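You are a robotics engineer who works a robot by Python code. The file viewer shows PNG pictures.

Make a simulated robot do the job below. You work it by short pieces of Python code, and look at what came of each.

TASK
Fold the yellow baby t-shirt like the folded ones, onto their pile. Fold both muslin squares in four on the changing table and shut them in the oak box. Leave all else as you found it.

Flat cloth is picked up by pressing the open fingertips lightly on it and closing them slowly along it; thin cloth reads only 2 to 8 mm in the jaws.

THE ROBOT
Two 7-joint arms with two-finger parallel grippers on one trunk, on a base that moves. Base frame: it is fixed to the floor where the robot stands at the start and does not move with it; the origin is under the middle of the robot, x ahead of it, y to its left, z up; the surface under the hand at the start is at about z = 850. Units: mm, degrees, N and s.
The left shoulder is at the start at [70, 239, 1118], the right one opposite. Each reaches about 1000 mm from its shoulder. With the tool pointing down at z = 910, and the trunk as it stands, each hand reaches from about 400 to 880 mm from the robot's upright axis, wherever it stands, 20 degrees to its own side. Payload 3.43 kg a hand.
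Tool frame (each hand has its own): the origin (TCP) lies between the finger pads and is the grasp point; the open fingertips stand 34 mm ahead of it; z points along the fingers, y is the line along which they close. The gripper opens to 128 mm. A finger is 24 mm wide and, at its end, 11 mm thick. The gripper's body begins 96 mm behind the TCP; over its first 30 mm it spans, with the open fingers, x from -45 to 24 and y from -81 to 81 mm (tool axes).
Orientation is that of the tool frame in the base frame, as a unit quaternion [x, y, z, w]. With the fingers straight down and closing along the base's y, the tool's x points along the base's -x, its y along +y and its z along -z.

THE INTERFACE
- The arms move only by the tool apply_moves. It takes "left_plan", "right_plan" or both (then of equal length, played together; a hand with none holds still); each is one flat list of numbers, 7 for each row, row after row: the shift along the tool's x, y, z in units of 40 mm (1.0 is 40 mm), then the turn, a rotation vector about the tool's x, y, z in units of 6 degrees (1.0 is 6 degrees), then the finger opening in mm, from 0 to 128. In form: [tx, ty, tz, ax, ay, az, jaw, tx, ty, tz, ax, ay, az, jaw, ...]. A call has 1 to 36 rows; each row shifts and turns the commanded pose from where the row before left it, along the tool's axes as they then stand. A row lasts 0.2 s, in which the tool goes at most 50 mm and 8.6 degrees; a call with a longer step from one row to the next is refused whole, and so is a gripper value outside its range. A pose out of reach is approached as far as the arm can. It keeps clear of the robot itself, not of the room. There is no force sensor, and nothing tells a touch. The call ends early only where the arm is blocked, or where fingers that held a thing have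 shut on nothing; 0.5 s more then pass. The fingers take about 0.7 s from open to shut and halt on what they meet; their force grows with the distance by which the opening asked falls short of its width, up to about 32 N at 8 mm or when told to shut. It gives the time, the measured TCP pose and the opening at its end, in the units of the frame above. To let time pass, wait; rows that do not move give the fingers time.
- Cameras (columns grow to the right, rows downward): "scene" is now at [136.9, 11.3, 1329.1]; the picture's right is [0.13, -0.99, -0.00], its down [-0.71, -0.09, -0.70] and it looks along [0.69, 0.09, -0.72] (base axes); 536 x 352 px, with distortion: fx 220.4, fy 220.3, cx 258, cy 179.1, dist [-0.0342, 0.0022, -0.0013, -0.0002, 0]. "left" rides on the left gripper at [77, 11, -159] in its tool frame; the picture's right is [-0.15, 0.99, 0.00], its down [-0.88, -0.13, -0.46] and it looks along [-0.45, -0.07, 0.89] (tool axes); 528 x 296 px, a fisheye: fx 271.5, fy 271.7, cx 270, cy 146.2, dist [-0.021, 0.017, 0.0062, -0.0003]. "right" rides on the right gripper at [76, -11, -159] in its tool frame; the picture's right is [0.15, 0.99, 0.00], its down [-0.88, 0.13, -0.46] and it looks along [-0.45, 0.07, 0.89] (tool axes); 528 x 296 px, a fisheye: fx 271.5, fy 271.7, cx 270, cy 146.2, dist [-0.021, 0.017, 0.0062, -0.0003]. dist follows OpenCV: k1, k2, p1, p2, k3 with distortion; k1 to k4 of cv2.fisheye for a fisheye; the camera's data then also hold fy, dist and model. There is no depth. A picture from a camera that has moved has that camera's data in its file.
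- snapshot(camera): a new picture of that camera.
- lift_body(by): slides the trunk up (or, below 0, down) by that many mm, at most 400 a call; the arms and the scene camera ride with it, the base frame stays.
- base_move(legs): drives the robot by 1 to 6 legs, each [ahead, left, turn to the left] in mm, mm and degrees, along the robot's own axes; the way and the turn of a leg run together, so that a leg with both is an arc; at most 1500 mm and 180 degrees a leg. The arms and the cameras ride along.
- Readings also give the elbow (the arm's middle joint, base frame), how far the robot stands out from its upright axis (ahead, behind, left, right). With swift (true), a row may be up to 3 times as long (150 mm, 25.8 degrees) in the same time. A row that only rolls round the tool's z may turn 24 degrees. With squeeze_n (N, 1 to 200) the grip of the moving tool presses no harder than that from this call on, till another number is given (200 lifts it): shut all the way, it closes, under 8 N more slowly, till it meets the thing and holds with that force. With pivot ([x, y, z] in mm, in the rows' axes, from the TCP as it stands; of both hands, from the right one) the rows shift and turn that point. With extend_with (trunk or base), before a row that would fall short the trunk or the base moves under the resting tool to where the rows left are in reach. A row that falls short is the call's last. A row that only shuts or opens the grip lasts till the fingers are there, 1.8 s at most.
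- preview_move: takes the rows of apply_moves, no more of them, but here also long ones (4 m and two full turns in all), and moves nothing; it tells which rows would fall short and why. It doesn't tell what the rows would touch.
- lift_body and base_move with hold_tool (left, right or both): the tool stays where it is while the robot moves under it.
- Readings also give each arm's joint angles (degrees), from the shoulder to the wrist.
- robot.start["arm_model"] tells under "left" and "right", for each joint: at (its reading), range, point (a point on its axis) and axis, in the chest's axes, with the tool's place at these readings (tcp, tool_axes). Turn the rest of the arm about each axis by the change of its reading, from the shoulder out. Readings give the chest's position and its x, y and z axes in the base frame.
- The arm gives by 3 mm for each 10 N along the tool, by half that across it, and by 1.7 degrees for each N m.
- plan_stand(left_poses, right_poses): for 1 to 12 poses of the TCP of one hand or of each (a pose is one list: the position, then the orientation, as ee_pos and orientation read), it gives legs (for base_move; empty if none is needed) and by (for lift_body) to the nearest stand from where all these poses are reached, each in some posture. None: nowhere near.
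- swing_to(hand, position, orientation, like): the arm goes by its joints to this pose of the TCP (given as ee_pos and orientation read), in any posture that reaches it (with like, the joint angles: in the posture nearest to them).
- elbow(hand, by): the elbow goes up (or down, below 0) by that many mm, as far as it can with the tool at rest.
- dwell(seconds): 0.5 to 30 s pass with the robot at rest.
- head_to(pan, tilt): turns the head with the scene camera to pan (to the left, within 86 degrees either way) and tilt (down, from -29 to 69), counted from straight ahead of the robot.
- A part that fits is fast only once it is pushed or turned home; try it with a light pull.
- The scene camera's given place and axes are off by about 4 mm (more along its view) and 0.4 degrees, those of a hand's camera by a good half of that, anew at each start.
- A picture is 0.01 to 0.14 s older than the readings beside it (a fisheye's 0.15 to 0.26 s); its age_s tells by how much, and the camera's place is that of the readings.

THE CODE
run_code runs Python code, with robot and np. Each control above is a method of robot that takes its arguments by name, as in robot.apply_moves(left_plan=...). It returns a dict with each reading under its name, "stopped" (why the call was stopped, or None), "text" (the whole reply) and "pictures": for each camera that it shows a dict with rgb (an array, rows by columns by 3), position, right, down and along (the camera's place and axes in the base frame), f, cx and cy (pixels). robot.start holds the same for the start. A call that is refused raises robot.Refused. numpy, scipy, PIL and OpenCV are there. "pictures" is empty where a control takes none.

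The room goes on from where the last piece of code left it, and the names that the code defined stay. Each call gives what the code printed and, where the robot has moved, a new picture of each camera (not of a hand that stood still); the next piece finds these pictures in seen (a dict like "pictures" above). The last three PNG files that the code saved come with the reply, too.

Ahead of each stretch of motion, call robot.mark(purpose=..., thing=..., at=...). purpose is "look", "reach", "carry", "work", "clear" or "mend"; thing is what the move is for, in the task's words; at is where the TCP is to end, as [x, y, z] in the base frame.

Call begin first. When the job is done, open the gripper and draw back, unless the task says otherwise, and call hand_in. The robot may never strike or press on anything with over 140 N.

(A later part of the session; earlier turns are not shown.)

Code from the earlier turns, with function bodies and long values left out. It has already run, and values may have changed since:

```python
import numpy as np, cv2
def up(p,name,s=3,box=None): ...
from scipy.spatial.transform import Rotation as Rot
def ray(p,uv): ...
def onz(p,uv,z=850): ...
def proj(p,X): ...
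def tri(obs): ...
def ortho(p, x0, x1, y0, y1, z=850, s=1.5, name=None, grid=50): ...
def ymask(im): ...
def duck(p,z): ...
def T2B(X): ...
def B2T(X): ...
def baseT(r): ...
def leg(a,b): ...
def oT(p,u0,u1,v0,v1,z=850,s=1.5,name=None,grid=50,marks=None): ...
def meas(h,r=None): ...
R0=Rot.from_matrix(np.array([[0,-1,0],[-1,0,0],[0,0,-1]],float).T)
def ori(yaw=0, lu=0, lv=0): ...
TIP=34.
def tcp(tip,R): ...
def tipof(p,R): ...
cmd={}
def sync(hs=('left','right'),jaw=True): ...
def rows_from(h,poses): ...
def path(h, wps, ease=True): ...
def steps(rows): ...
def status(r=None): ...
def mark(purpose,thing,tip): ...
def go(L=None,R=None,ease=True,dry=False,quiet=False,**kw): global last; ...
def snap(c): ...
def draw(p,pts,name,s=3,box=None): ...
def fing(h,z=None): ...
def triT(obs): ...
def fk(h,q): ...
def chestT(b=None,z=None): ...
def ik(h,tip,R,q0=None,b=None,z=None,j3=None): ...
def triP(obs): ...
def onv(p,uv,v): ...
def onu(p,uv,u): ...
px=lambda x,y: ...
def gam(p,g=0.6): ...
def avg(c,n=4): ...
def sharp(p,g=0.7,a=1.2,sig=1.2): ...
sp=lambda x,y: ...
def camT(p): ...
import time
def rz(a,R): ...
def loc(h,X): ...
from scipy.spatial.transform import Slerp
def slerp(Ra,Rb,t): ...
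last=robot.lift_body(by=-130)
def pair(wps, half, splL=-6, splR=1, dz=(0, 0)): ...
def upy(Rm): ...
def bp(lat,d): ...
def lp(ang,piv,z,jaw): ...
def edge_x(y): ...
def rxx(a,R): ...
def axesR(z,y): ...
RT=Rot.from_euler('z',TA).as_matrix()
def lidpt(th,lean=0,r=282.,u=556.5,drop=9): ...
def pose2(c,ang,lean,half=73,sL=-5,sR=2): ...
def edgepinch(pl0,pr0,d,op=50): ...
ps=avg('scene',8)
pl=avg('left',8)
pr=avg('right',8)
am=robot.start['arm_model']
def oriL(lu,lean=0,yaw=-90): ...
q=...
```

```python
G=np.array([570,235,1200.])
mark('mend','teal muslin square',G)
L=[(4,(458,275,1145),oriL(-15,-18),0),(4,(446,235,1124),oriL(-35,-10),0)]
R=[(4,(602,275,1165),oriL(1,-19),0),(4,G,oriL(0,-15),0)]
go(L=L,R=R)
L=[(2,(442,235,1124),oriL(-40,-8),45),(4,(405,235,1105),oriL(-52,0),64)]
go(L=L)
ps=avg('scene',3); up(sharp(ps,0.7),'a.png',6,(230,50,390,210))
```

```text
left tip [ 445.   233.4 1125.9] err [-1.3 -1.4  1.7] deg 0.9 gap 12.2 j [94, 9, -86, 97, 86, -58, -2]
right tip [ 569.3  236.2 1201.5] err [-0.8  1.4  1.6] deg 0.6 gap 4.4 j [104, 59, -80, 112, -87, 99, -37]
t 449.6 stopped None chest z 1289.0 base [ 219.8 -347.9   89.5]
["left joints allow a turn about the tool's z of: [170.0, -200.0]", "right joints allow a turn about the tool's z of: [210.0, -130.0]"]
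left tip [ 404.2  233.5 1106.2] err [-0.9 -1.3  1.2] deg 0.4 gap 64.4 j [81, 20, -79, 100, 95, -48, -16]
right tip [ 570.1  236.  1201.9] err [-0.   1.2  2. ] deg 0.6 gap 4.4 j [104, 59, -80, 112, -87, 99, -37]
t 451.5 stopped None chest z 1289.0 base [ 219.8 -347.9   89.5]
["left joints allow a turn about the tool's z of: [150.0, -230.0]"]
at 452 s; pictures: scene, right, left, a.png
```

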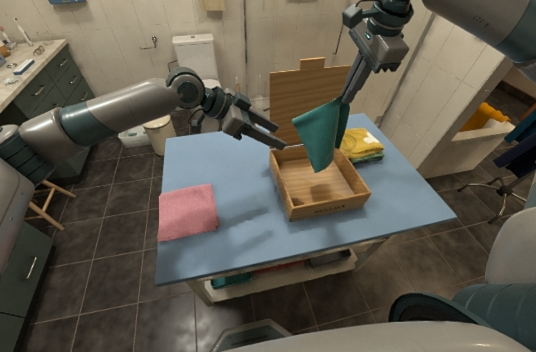

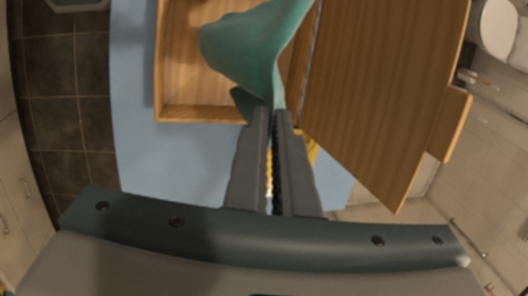

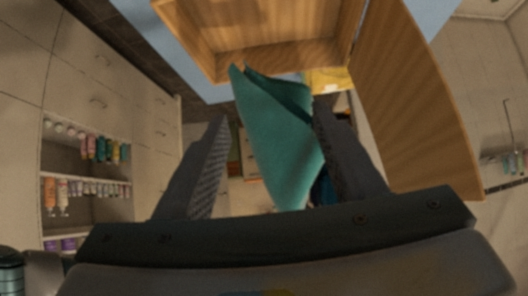

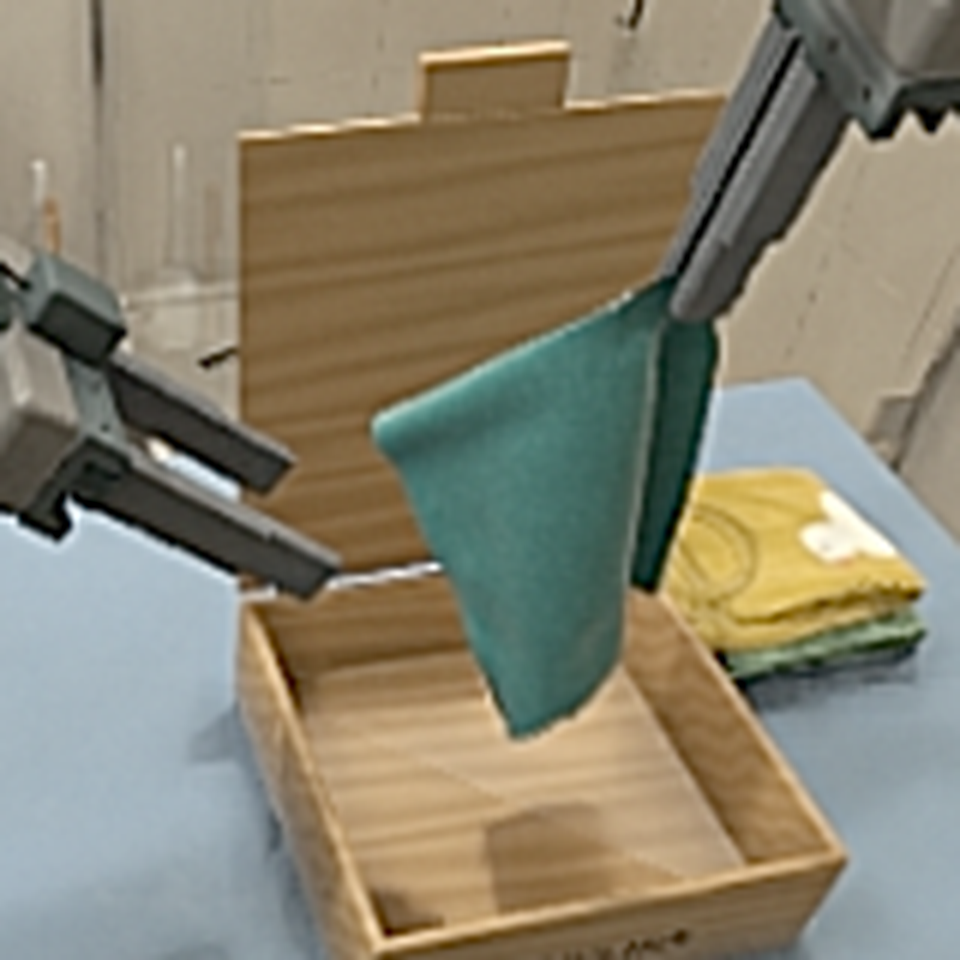

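```python
mark('mend','teal muslin square',G)
R=[(11,G,oriL(4,-8,-180),0),(12,G,oriL(30,-8,-270),0)]
L=[(11,(400,235,1090),oriL(-52,0),64),(12,(400,235,1075),oriL(-52,0),64)]
go(L=L,R=R)
time.sleep(1)
ps=avg('scene',6); up(sharp(ps,0.7),'a.png',6,(230,50,390,210))
pl=avg('left',6); up(sharp(pl,0.6),'b.png',4,(150,0,400,230))
pr=avg('right',6); up(sharp(pr,0.6),'c.png',4,(150,0,400,230))
```

```text
left tip [ 399.6  233.3 1076.1] err [-0.4 -1.5  1.1] deg 0.4 gap 64.4 j [78, 21, -81, 100, 94, -46, -17]
right tip [ 569.6  236.1 1202. ] err [-0.3  1.3  1.9] deg 0.3 gap 4.1 j [102, 67, -83, 98, -61, 84, 122]
t 457.7 stopped None chest z 1288.5 base [ 219.8 -347.9   89.5]
["left joints allow a turn about the tool's z of: [150.0, -230.0]", "right joints allow a turn about the tool's z of: [50.0, -300.0]"]
at 459 s; pictures: scene, right, left, a.png, b.png, c.png
```

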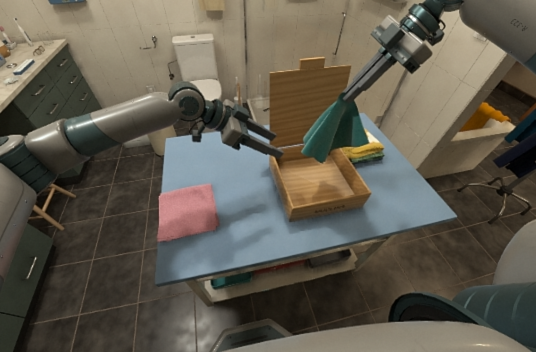

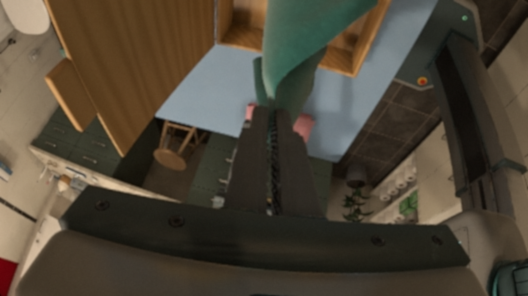

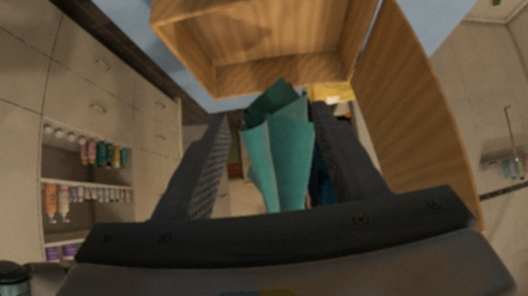

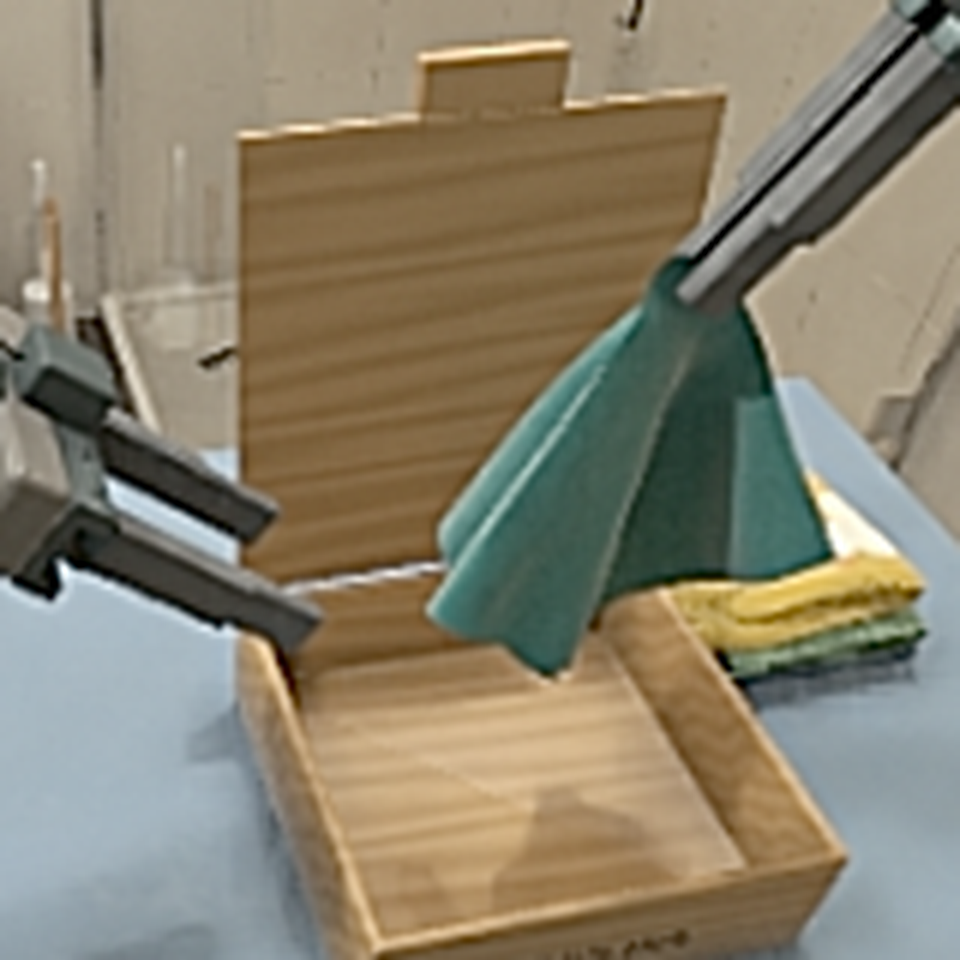

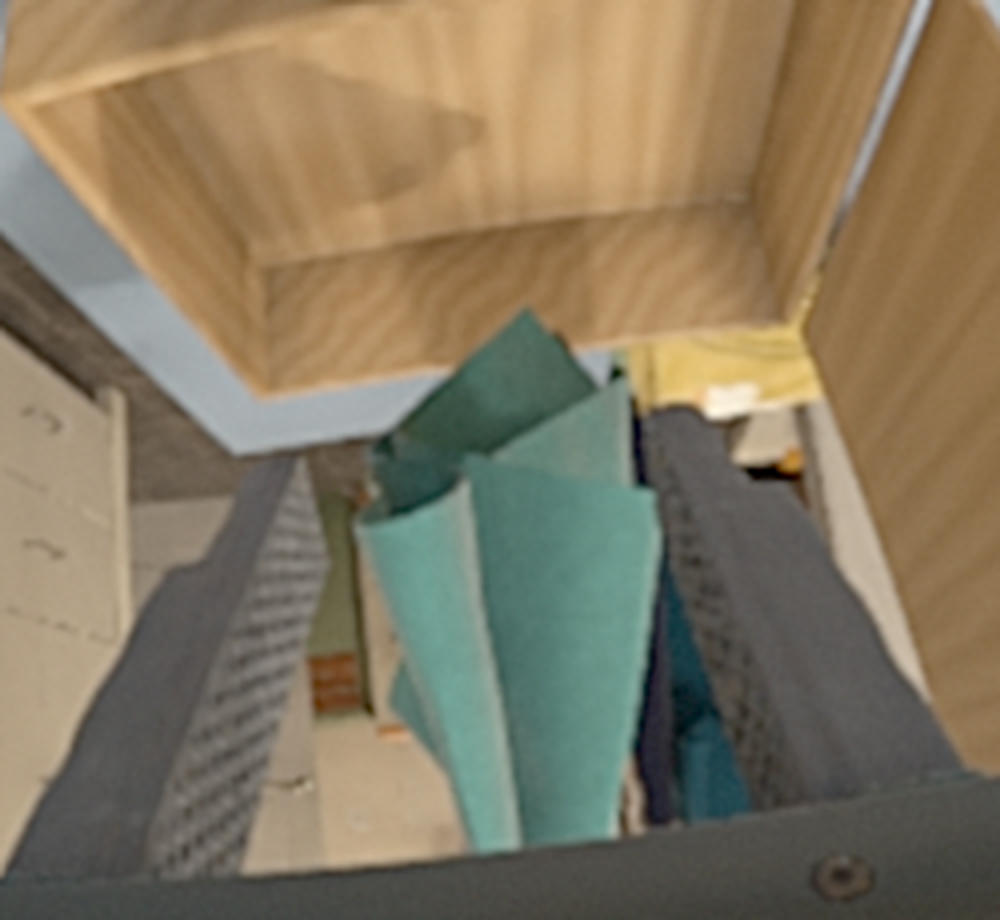

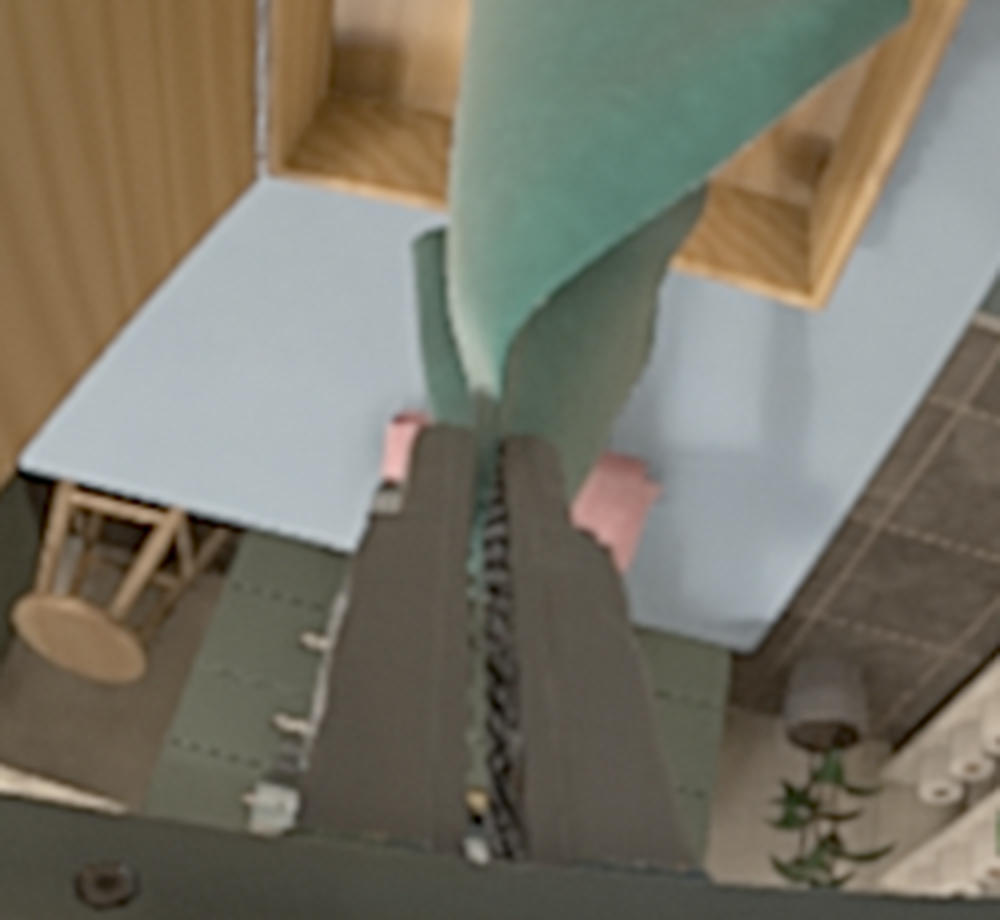

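```python
S=lambda x,y:(230+x/6-.5,50+y/6-.5)
Lc=lambda x,y:(150+x/4-.5,y/4-.5)
for nm,a,b in [('near fold',S(428,612),Lc(420,512)),('near fold b',S(428,612),Lc(466,482)),('near fold c',S(470,640),Lc(360,525)),('far fold',S(438,530),Lc(655,492)),('far fold b',S(447,565),Lc(560,472)),('low',S(555,680),Lc(527,310)),('low2',S(555,680),Lc(378,445)),('right',S(832,558),Lc(390,700))]:
    print(nm,triP([(ps,a),(pl,b)]))
up(sharp(ps,0.7),'a.png',14,(292,110,352,170))
up(sharp(pl,0.6),'b.png',9,(225,65,335,175))
```

```text
near fold (array([ 466.8,  211.9, 1060.2]), [array([ 0.1, -0.4]), array([-0.7, -0.7])])
near fold b (array([ 472.5,  223.1, 1050.9]), [array([ 0.1, -0.9]), array([-1.8, -1.7])])
near fold c (array([ 481.6,  193.1, 1057. ]), [array([ 0.1, -0.5]), array([-0.9, -0.9])])
far fold (array([ 495.4,  274.6, 1055.1]), [array([ 0. , -0.5]), array([-1. , -0.9])])
far fold b (array([ 492.2,  250.5, 1049. ]), [array([-0. ,  0.4]), array([0.8, 0.8])])
low (array([571.9, 246. , 957.6]), [array([ 0.2, -0.6]), array([-1., -1.])])
low2 (array([ 533.9,  192.5, 1017.6]), [array([ 0. , -0.2]), array([-0.2, -0.2])])
right (array([ 643.9,  171.2, 1092. ]), [array([-0.1,  0.8]), array([0.9, 0.9])])
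at 459 s; pictures: a.png, b.png
```

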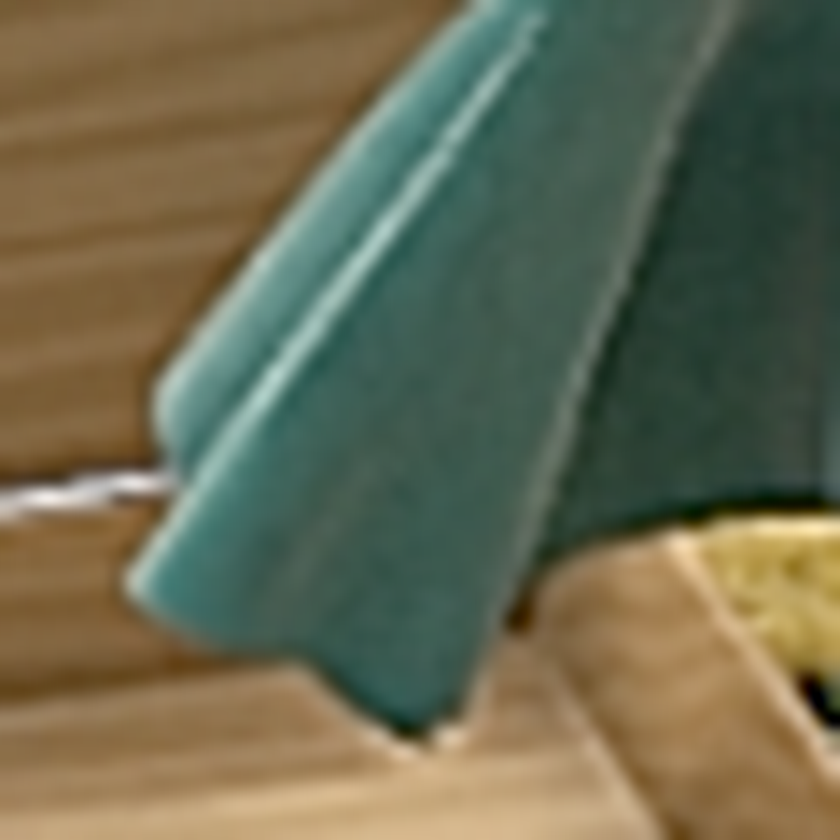

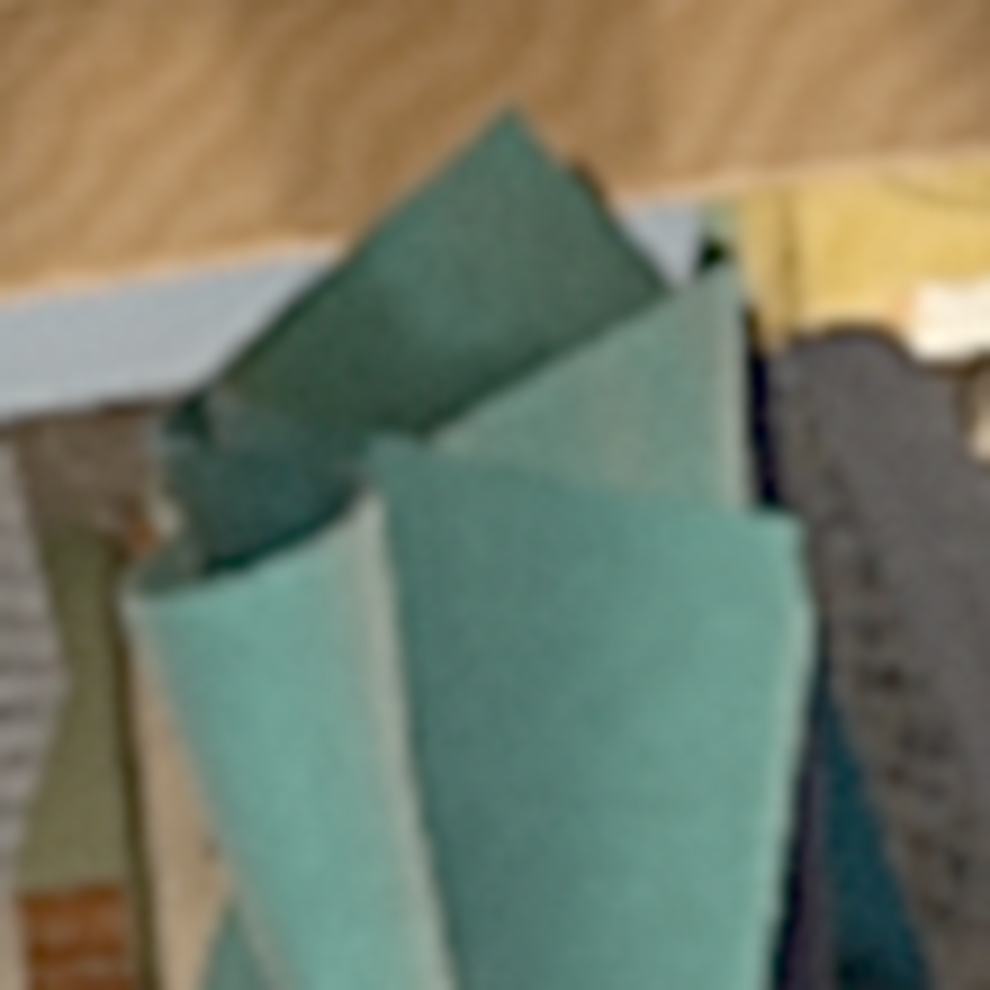

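```python
a=np.array([0.47,-0.02,0.88]); a/=np.linalg.norm(a)
z=np.array([0.78,-0.47,-0.42]); z-=a*(z@a); z/=np.linalg.norm(z)
RLg=axesR(z,np.cross(z,-a)); print(RLg.as_matrix().T.round(2))
Mg=np.array([481,240,1057.])+24*a+20*z+[0,1,-1]
print(Mg, ik('left',Mg,RLg))
mark('mend','teal muslin square',Mg)
go(L=[(6,Mg-50*z,RLg,108)])
ps=avg('scene',6); up(sharp(ps,0.7),'a.png',8,(250,70,370,190))
pl=avg('left',6); up(sharp(pl,0.6),'b.png',3.5,(120,0,420,230))
```

```text
[[-0.47  0.02 -0.88]
 [ 0.42  0.88 -0.21]
 [ 0.77 -0.47 -0.42]]
[ 507.80012824  231.14801278 1068.67641408] ([76, -3, -81, 52, 136, -68, -67], 0.0, [42.0, 138.0, 1196.0])
left tip [ 468.   253.2 1091. ] err [-1.1 -1.2  0.9] deg 0.5 gap 108.4 j [73, 0, -67, 55, 125, -77, -62]
right tip [ 569.   235.8 1202.4] err [-1.   1.   2.3] deg 0.3 gap 4.1 j [102, 67, -83, 98, -61, 84, 122]
t 461.1 stopped None chest z 1288.5 base [ 219.8 -347.9   89.5]
["left joints allow a turn about the tool's z of: [110.0, -250.0]"]
at 463 s; pictures: scene, left, a.png, b.png
```

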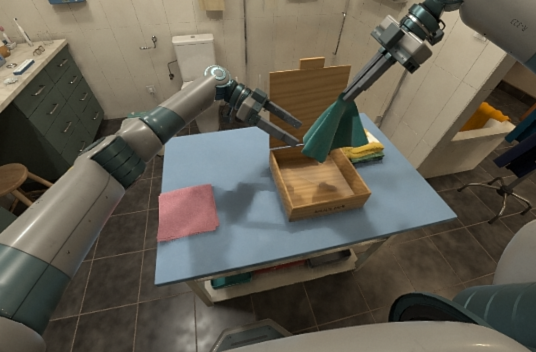

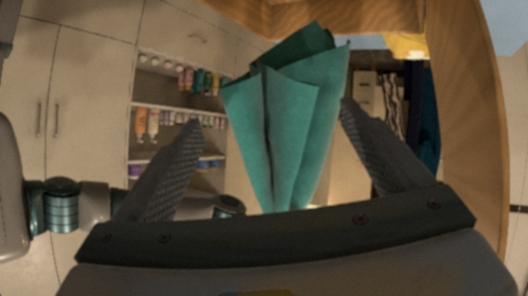

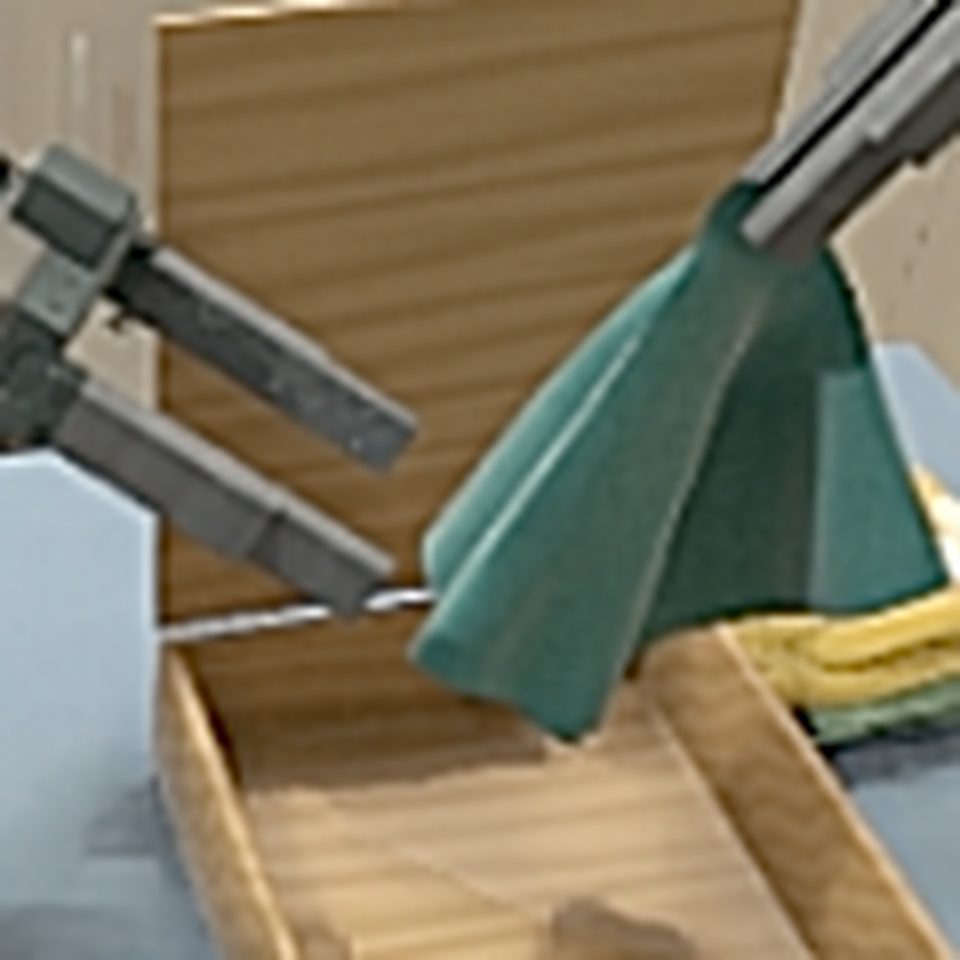

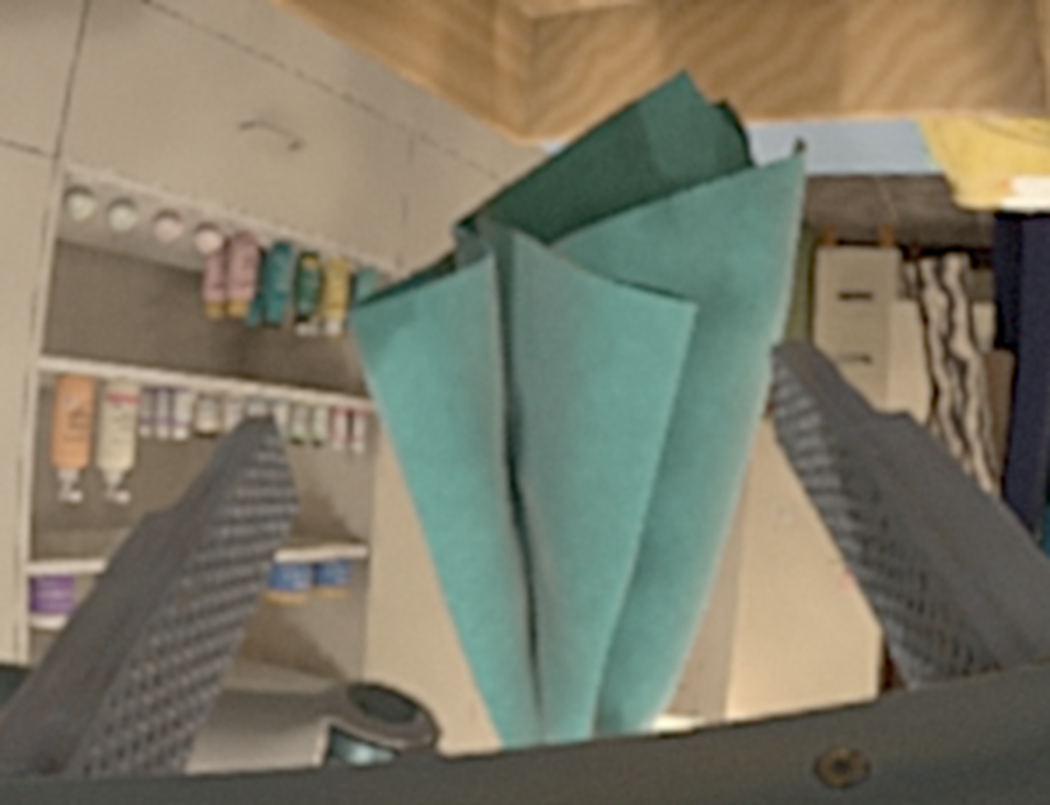

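```python
S=lambda x,y:(250+x/8-.5,70+y/8-.5)
Lc=lambda x,y:(120+x/3.5-.5,y/3.5-.5)
toH=lambda X:RLg.inv().apply(X-Mg).round(0)
for nm,a_,b_ in [('near lobe',S(408,652),Lc(440,280)),('near left',S(450,690),Lc(352,312)),('far tip',S(420,545),Lc(695,305)),('low',S(575,742),Lc(685,72)),('pleat near',S(575,742),Lc(458,228))]:
    X,e=triP([(ps,a_),(pl,b_)]); print(nm,X,e,toH(X))
# previous left view rebuilt from the earlier pose
pp=dict(pl); Rn=meas('left')[1]; pn=meas('left')[0]; Ro=oriL(-52,0); po=tcp(np.array([399.6,233.3,1076.1]),Ro)
dR=(Ro*Rn.inv()).as_matrix()
pp['position']=T2B(po+dR@(B2T(pl['position'])-pn))
for k in('right','down','along'): pp[k]=RT@dR@RT.T@np.array(pl[k])
Lp=lambda x,y:(225+x/9-.5,65+y/9-.5)
for nm,a_,b_ in [('far tip',Lp(800,520),Lc(695,305)),('far pleat',Lp(735,260),Lc(803,155)),('low',Lp(510,105),Lc(685,72)),('low2',Lp(580,165),Lc(728,102)),('inner far',Lp(372,440),Lc(515,232)),('inner near',Lp(375,490),Lc(490,258)),('near left',Lp(125,595),Lc(352,312)),('nearpleat',Lp(160,430),Lc(458,228))]:
    X,e=triP([(pp,a_),(pl,b_)]); print(nm,X,np.round(e,1).tolist(),toH(X), round(np.linalg.norm(X-[562,236,1208])))
print(toH(np.array([562,236,1208.])))
```

```text
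near lobe [ 471.6  222.1 1054.1] [array([ 0.4, -0.9]), array([-2. , -2.6])] [ 30. -20. -18.]
near left [ 475.3  192.7 1060.9] [array([ 0.3, -0.6]), array([-1.4, -1.7])] [ 21. -46.  -4.]
far tip [ 495.9  277.8 1055.8] [array([ 0.3, -1.1]), array([-2.4, -3.5])] [ 18.  39. -26.]
low [569.  245.6 960. ] [array([ 0.2, -0.3]), array([-0.7, -0.9])] [67. 61. 87.]
pleat near [ 528.5  188.5 1025.3] [array([ 0.1, -0.1]), array([-0.3, -0.3])] [ 28. -20.  54.]
far tip [ 502.3  277.3 1055.5] [[0.4, 1.6], [-0.3, -2.2]] [ 15.  41. -20.] 169
far pleat [588.3 282.7 985.3] [[0.1, 0.9], [-0.1, -1.2]] [37. 97. 74.] 229
low [563.8 248.3 962.5] [[0.1, 0.8], [-0.1, -1.0]] [68. 61. 80.] 246
low2 [578.5 258.7 968.3] [[0.1, 0.8], [-0.1, -1.0]] [56. 75. 84.] 241
inner far [ 505.1  223.8 1035.1] [[0.1, 0.4], [-0.1, -0.5]] [31. -1. 16.] 182
inner near [ 493.   224.3 1045.6] [[0.0, 0.3], [-0.1, -0.4]] [27. -8.  2.] 177
near left [ 473.9  195.3 1061.2] [[0.3, 1.5], [-0.3, -1.8]] [ 22. -44.  -6.] 176
nearpleat [ 520.5  193.7 1026. ] [[0.3, 1.7], [-0.3, -2.0]] [ 31. -19.  46.] 191
[-148.   -1.  -19.]
at 463 s; pictures: none, as the robot has not moved
```

```python
Mg2=Mg+RLg.apply([0,-2,12])
mark('mend','teal muslin square',Mg2)
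go(L=[(5,Mg2,RLg,108)],quiet=True)
go(L=[(9,None,None,14),(1,None,None,5),(2,None,None,0)],ease=False)
ps=avg('scene',6); up(sharp(ps,0.7),'a.png',8,(260,70,380,190))
pl=avg('left',6); up(sharp(pl,0.6),'b.png',3.5,(120,0,420,230))
```

```text
["left joints allow a turn about the tool's z of: [110.0, -250.0]"]
left tip [ 515.5  222.  1065.7] err [-0.8 -1.6  1.6] deg 0.3 gap 5.2 j [71, -4, -69, 57, 123, -71, -60]
right tip [ 569.5  235.9 1202.1] err [-0.4  1.2  2. ] deg 0.5 gap 4.1 j [102, 67, -83, 98, -61, 84, 122]
t 478.0 stopped None chest z 1288.3 base [ 219.8 -347.9   89.5]
["left joints allow a turn about the tool's z of: [110.0, -250.0]"]
at 478 s; pictures: scene, left, a.png, b.png
```

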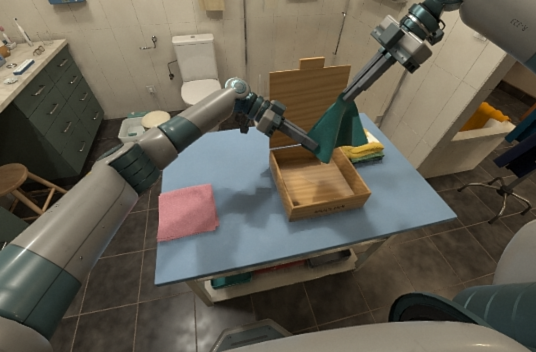

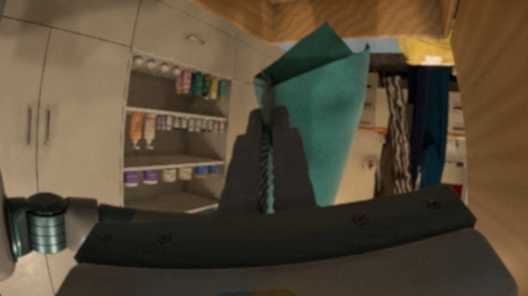

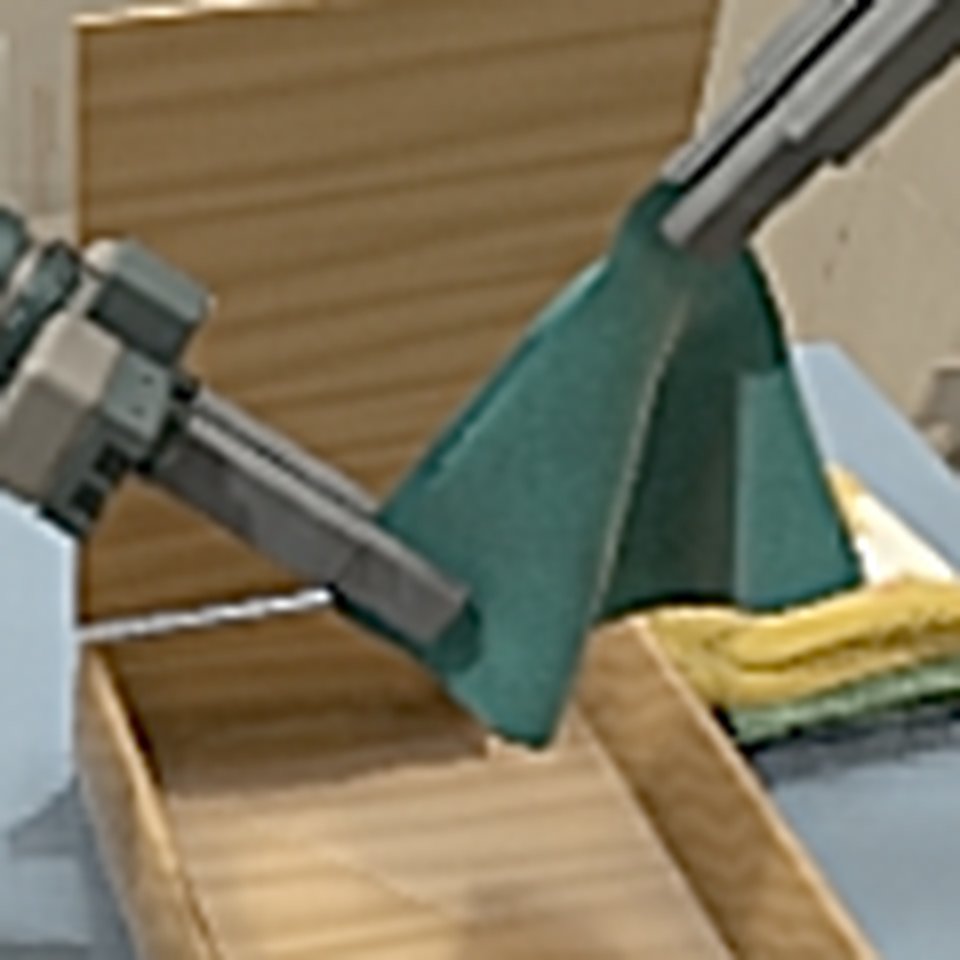

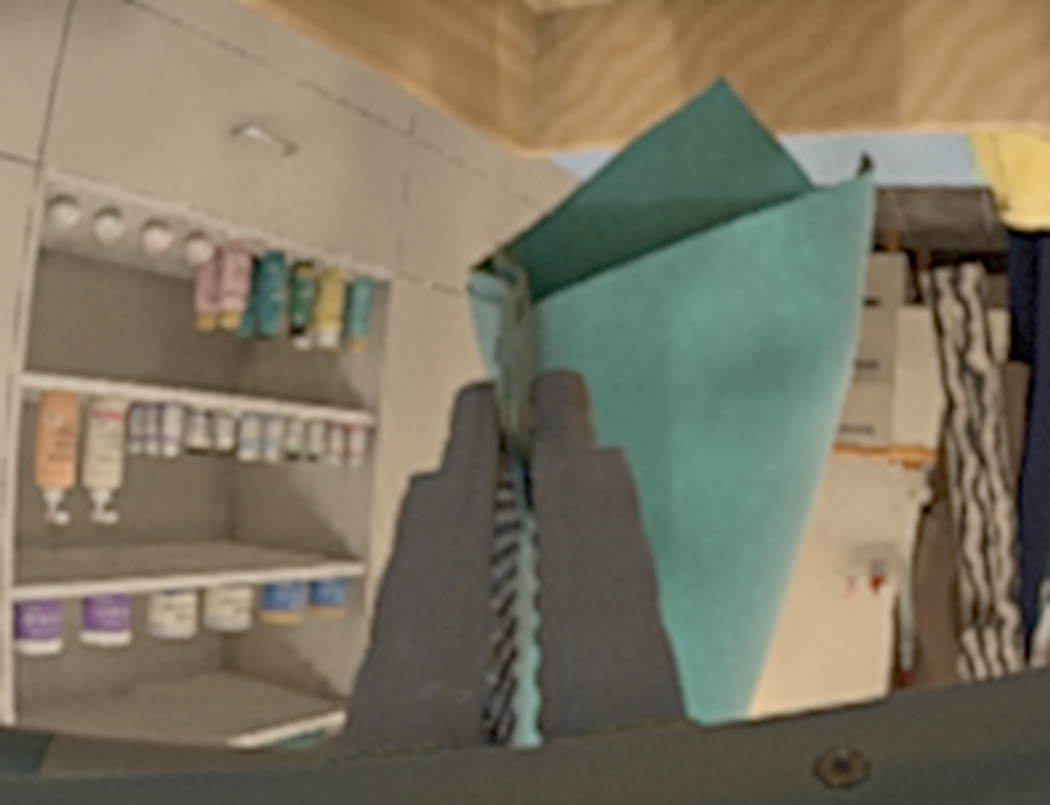

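```python
rel=RLg.inv().apply(G-Mg2); print(rel)
RLf=oriL(0,-10); G1=np.array([630,250,1165.])
rel1=np.array([-144,0,-22.])
sl=Slerp([0,1],Rot.concatenate([RLg,RLf]))
L=[];R=[]
for k in range(1,5):
    s=k/4; g=G+(G1-G)*s; Rl=sl(s); r_=rel+(rel1-rel)*s
    L.append((3,g-Rl.apply(r_),Rl,0)); R.append((3,g,oriL(30+25*s,-8-2*s,-270),0))
print(L[-1][1])
pv=go(L=L,R=R,dry=True)
if 'every row' in pv['text']:
    mark('mend','teal muslin square',L[-1][1])
    go(L=L,R=R)
    time.sleep(1)
    ps=avg('scene',6); up(sharp(ps,0.7),'a.png',8,(260,70,380,190))
    pl=avg('left',6); up(sharp(pl,0.6),'b.png',4,(150,0,400,230))
    pr=avg('right',6); up(sharp(pr,0.6),'c.png',4,(150,0,400,230))
```

```text
[-145.03381422    4.69020552  -21.35422883]
[ 486.          253.82025991 1143.33422943]
[(np.float64(13.2), np.float64(5.9), 12), (np.float64(8.5), np.float64(2.1), 12)] 1.0
every row is in reach
left tip [ 485.6  251.1 1144.2] err [-0.7 -2.7  0.9] deg 0.5 gap 5.2 j [108, -19, -96, 60, 101, -86, -12]
right tip [ 631.   251.2 1166.6] err [1.  1.4 1.6] deg 0.6 gap 4.1 j [86, 72, -79, 80, -39, 82, 92]
t 481.7 stopped None chest z 1287.9 base [ 219.8 -347.9   89.5]
["left joints allow a turn about the tool's z of: [160.0, -180.0]", "right joints allow a turn about the tool's z of: [80.0, -270.0]"]
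at 483 s; pictures: scene, right, left, a.png, b.png, c.png
```

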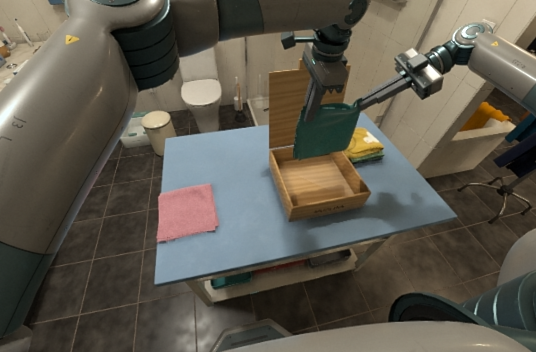

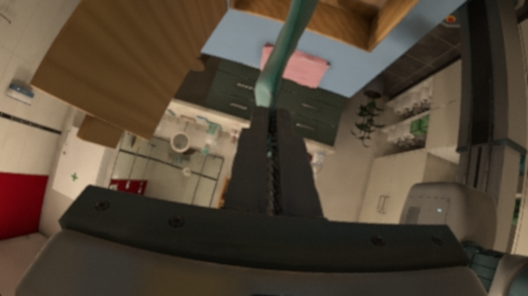

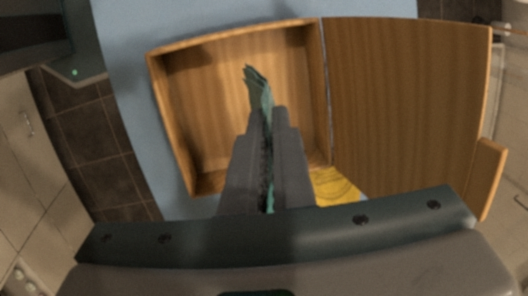

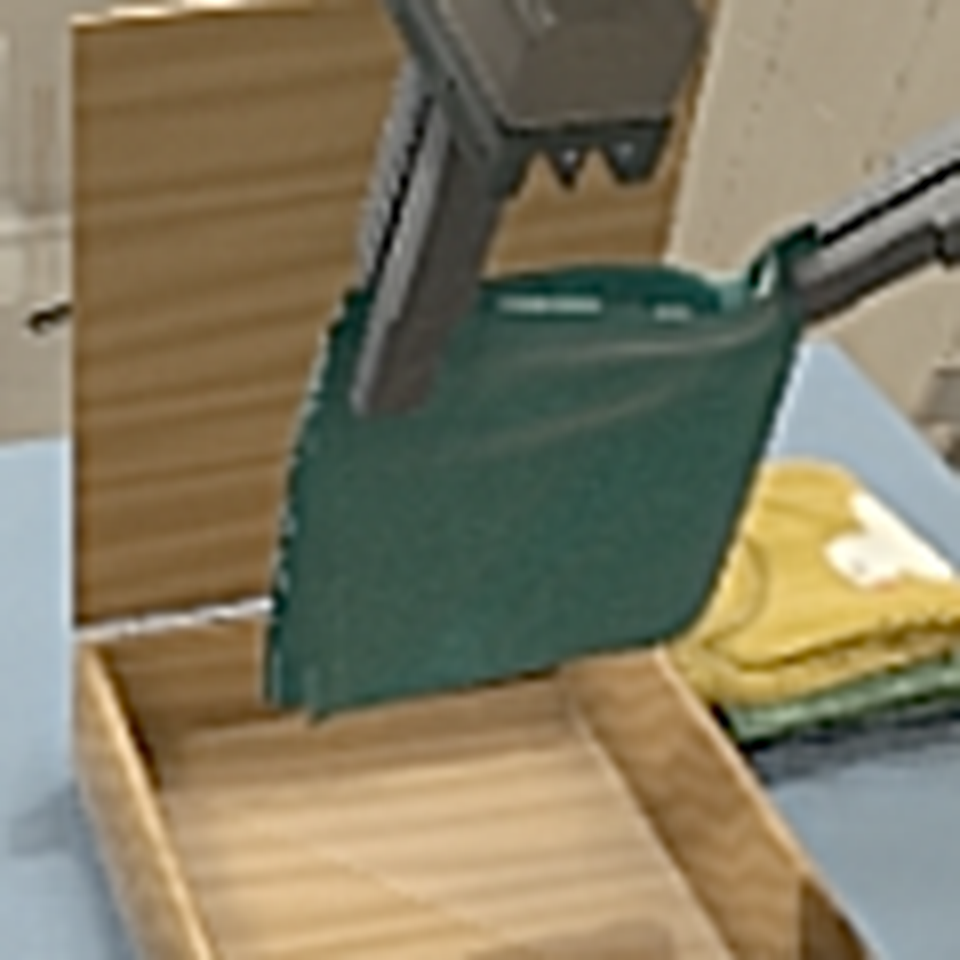

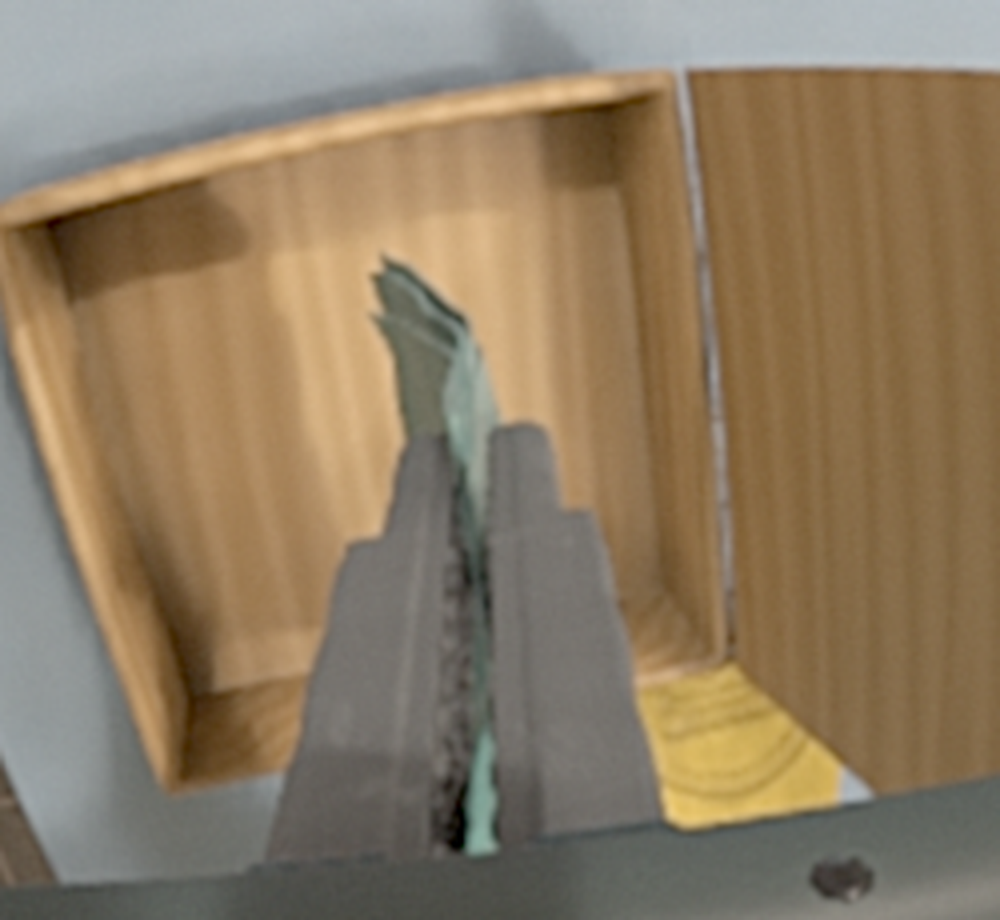

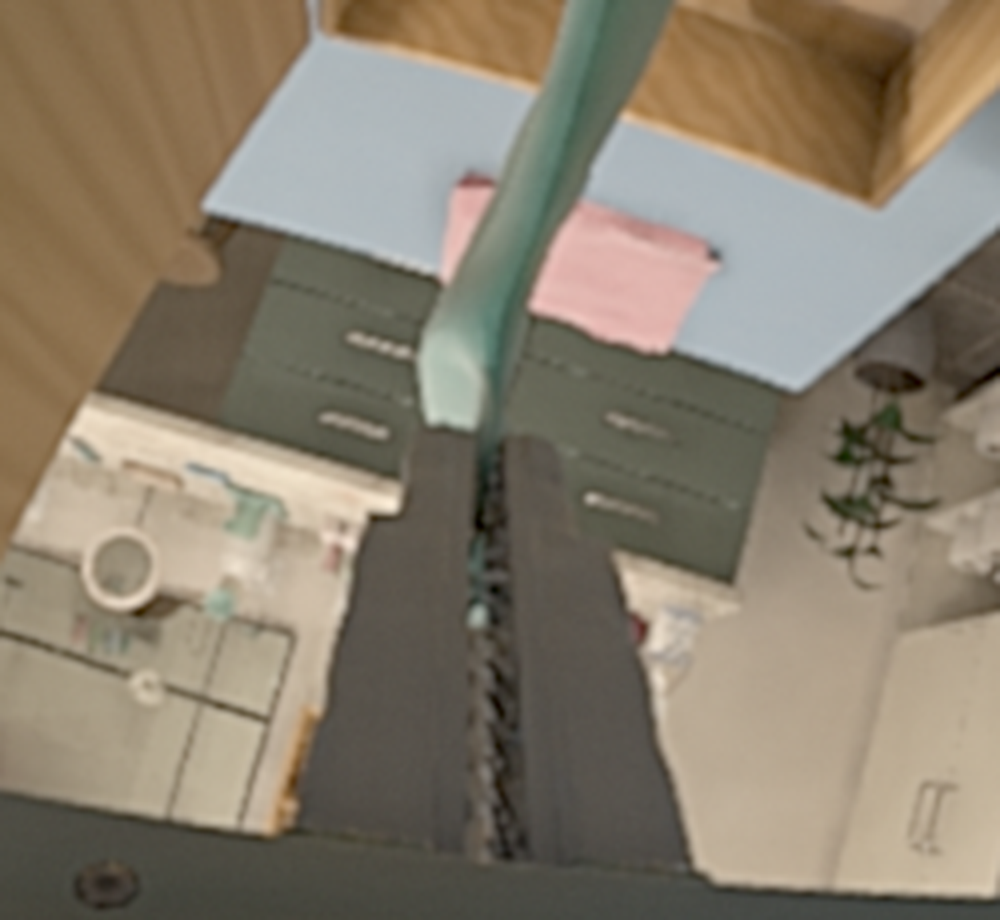

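```python
S=lambda x,y:(260+x/8-.5,70+y/8-.5)
Lc=lambda x,y:(150+x/4-.5,y/4-.5)
for nm,a_,b_ in [('BL far',S(266,700),Lc(384,256)),('BL mid',S(275,708),Lc(374,275)),('BL near',S(313,722),Lc(372,317))]:
    print(nm,triP([(ps,a_),(pl,b_)]))
c=camT(ps)
for nm,a_,v in [('TL',S(350,292),245),('top mid',S(600,265),248),('top R',S(815,228),248),('BR',S(680,635),255),('R mid',S(770,430),255),('B mid',S(500,682),250)]:
    print(nm,onv(c,a_,v).round())
```

```text
BL far (array([ 462.6,  248.3, 1002. ]), [array([-0.3,  0. ]), array([-0.1,  0.7])])
BL mid (array([ 466.8,  244.7, 1000.2]), [array([0.2, 0. ]), array([ 0.1, -0.4])])
BL near (array([482.4, 241.9, 991.7]), [array([-0.,  0.]), array([0., 0.])])
TL [[ -44.  245. 1306.]]
top mid [[   5.  248. 1309.]]
top R [[  45.  248. 1316.]]
BR [[  56.  255. 1204.]]
R mid [[  57.  255. 1264.]]
B mid [[  13.  250. 1196.]]
at 483 s; pictures: none, as the robot has not moved
```

```python
for nm,a_,v in [('TL',S(350,292),245),('top mid',S(600,265),248),('top R',S(815,228),248),('BR',S(680,635),255),('R mid',S(770,430),255),('B mid',S(500,682),250)]:
    print(nm,onv(ps,a_,v).round())
# box rim corners now
for nm,a_ in [('rear L',S(78,640)),]:
    print(nm,onz(camT(ps),a_,934).round())
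oT(ps,380,760,60,420,z=934,s=2.5,name='a.png')
oT(pl,380,760,60,420,z=934,s=2.5,name='b.png')
```

```text
TL [[ 467.  245. 1184.]]
top mid [[ 555.  248. 1181.]]
top R [[ 631.  248. 1186.]]
BR [[648. 255. 994.]]
R mid [[ 652.  255. 1097.]]
B mid [[567. 250. 989.]]
rear L [[421. 369. 934.]]
at 483 s; pictures: a.png, b.png
```

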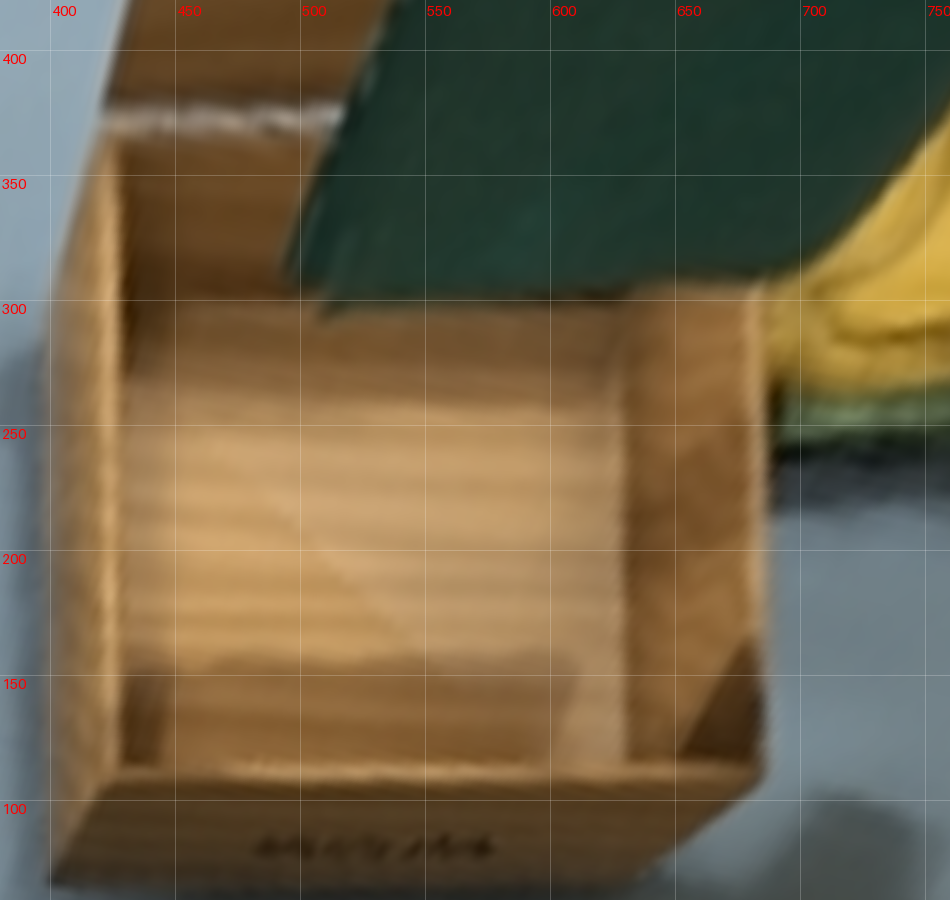

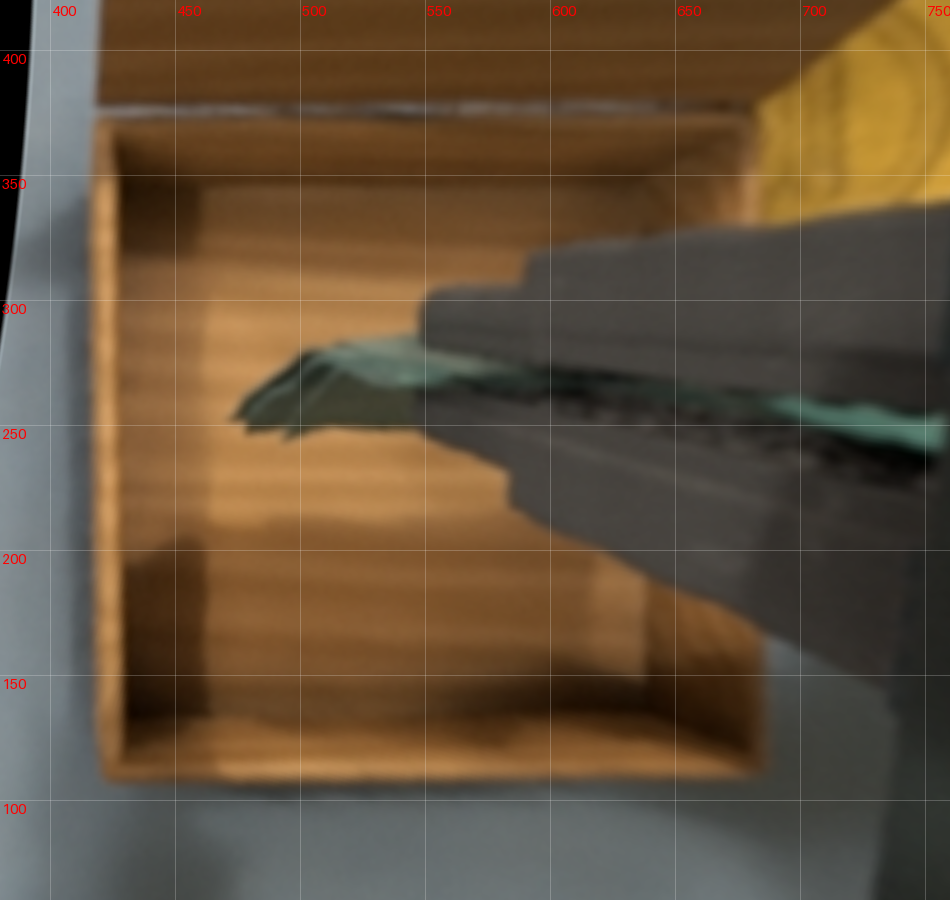

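```python
W=[(5,330,1060,-18,54,-12),(3,342,1014,-20,52,-14),(2,328,1000,-22,50,-15),(3,297,972,-25,48,-16),(4,242,917,-30,43,-18),(3,205,884,-34,38,-20),(2,194,874,-35,36,-20)]
L=[];R=[]
for n,v,z_,ln,lu,lr in W:
    Rl=oriL(0,ln); p=np.array([478,v,z_],float)
    L.append((n,p,Rl,0)); R.append((n,p+Rl.apply(rel1)+[0,-3,-1],oriL(lu,lr,-270),0))
print(R[-1][1])
pv=go(L=L,R=R,dry=True)
if 'every row' in pv['text']:
    mark('carry','teal muslin square',L[-1][1])
    go(L=L,R=R)
    ps=avg('scene',4); up(sharp(ps,0.7),'a.png',8,(260,110,380,230))
    pl=avg('left',4); up(sharp(pl,0.6),'b.png',2.5)
    pr=avg('right',4); up(sharp(pr,0.6),'c.png',2.5)
```

```text
[622.         178.3813184  891.02134497]
[(np.float64(29.3), np.float64(1.6), 22), (np.float64(28.8), np.float64(1.8), 22)] 1.0
every row is in reach
left tip [479.7 189.4 875. ] err [ 1.5 -4.6  1. ] deg 0.6 gap 5.2 j [80, -20, -111, 86, 48, -86, 25]
right tip [624.2 177.2 892.5] err [ 2.1 -1.1  1.5] deg 0.2 gap 4.1 j [65, 81, -91, 104, -61, 40, 84]
t 487.4 stopped None chest z 1289.1 base [ 219.8 -347.9   89.5]
["left joints allow a turn about the tool's z of: [200.0, -150.0]", "right joints allow a turn about the tool's z of: [90.0, -260.0]"]
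at 487 s; pictures: scene, right, left, a.png, b.png, c.png
```

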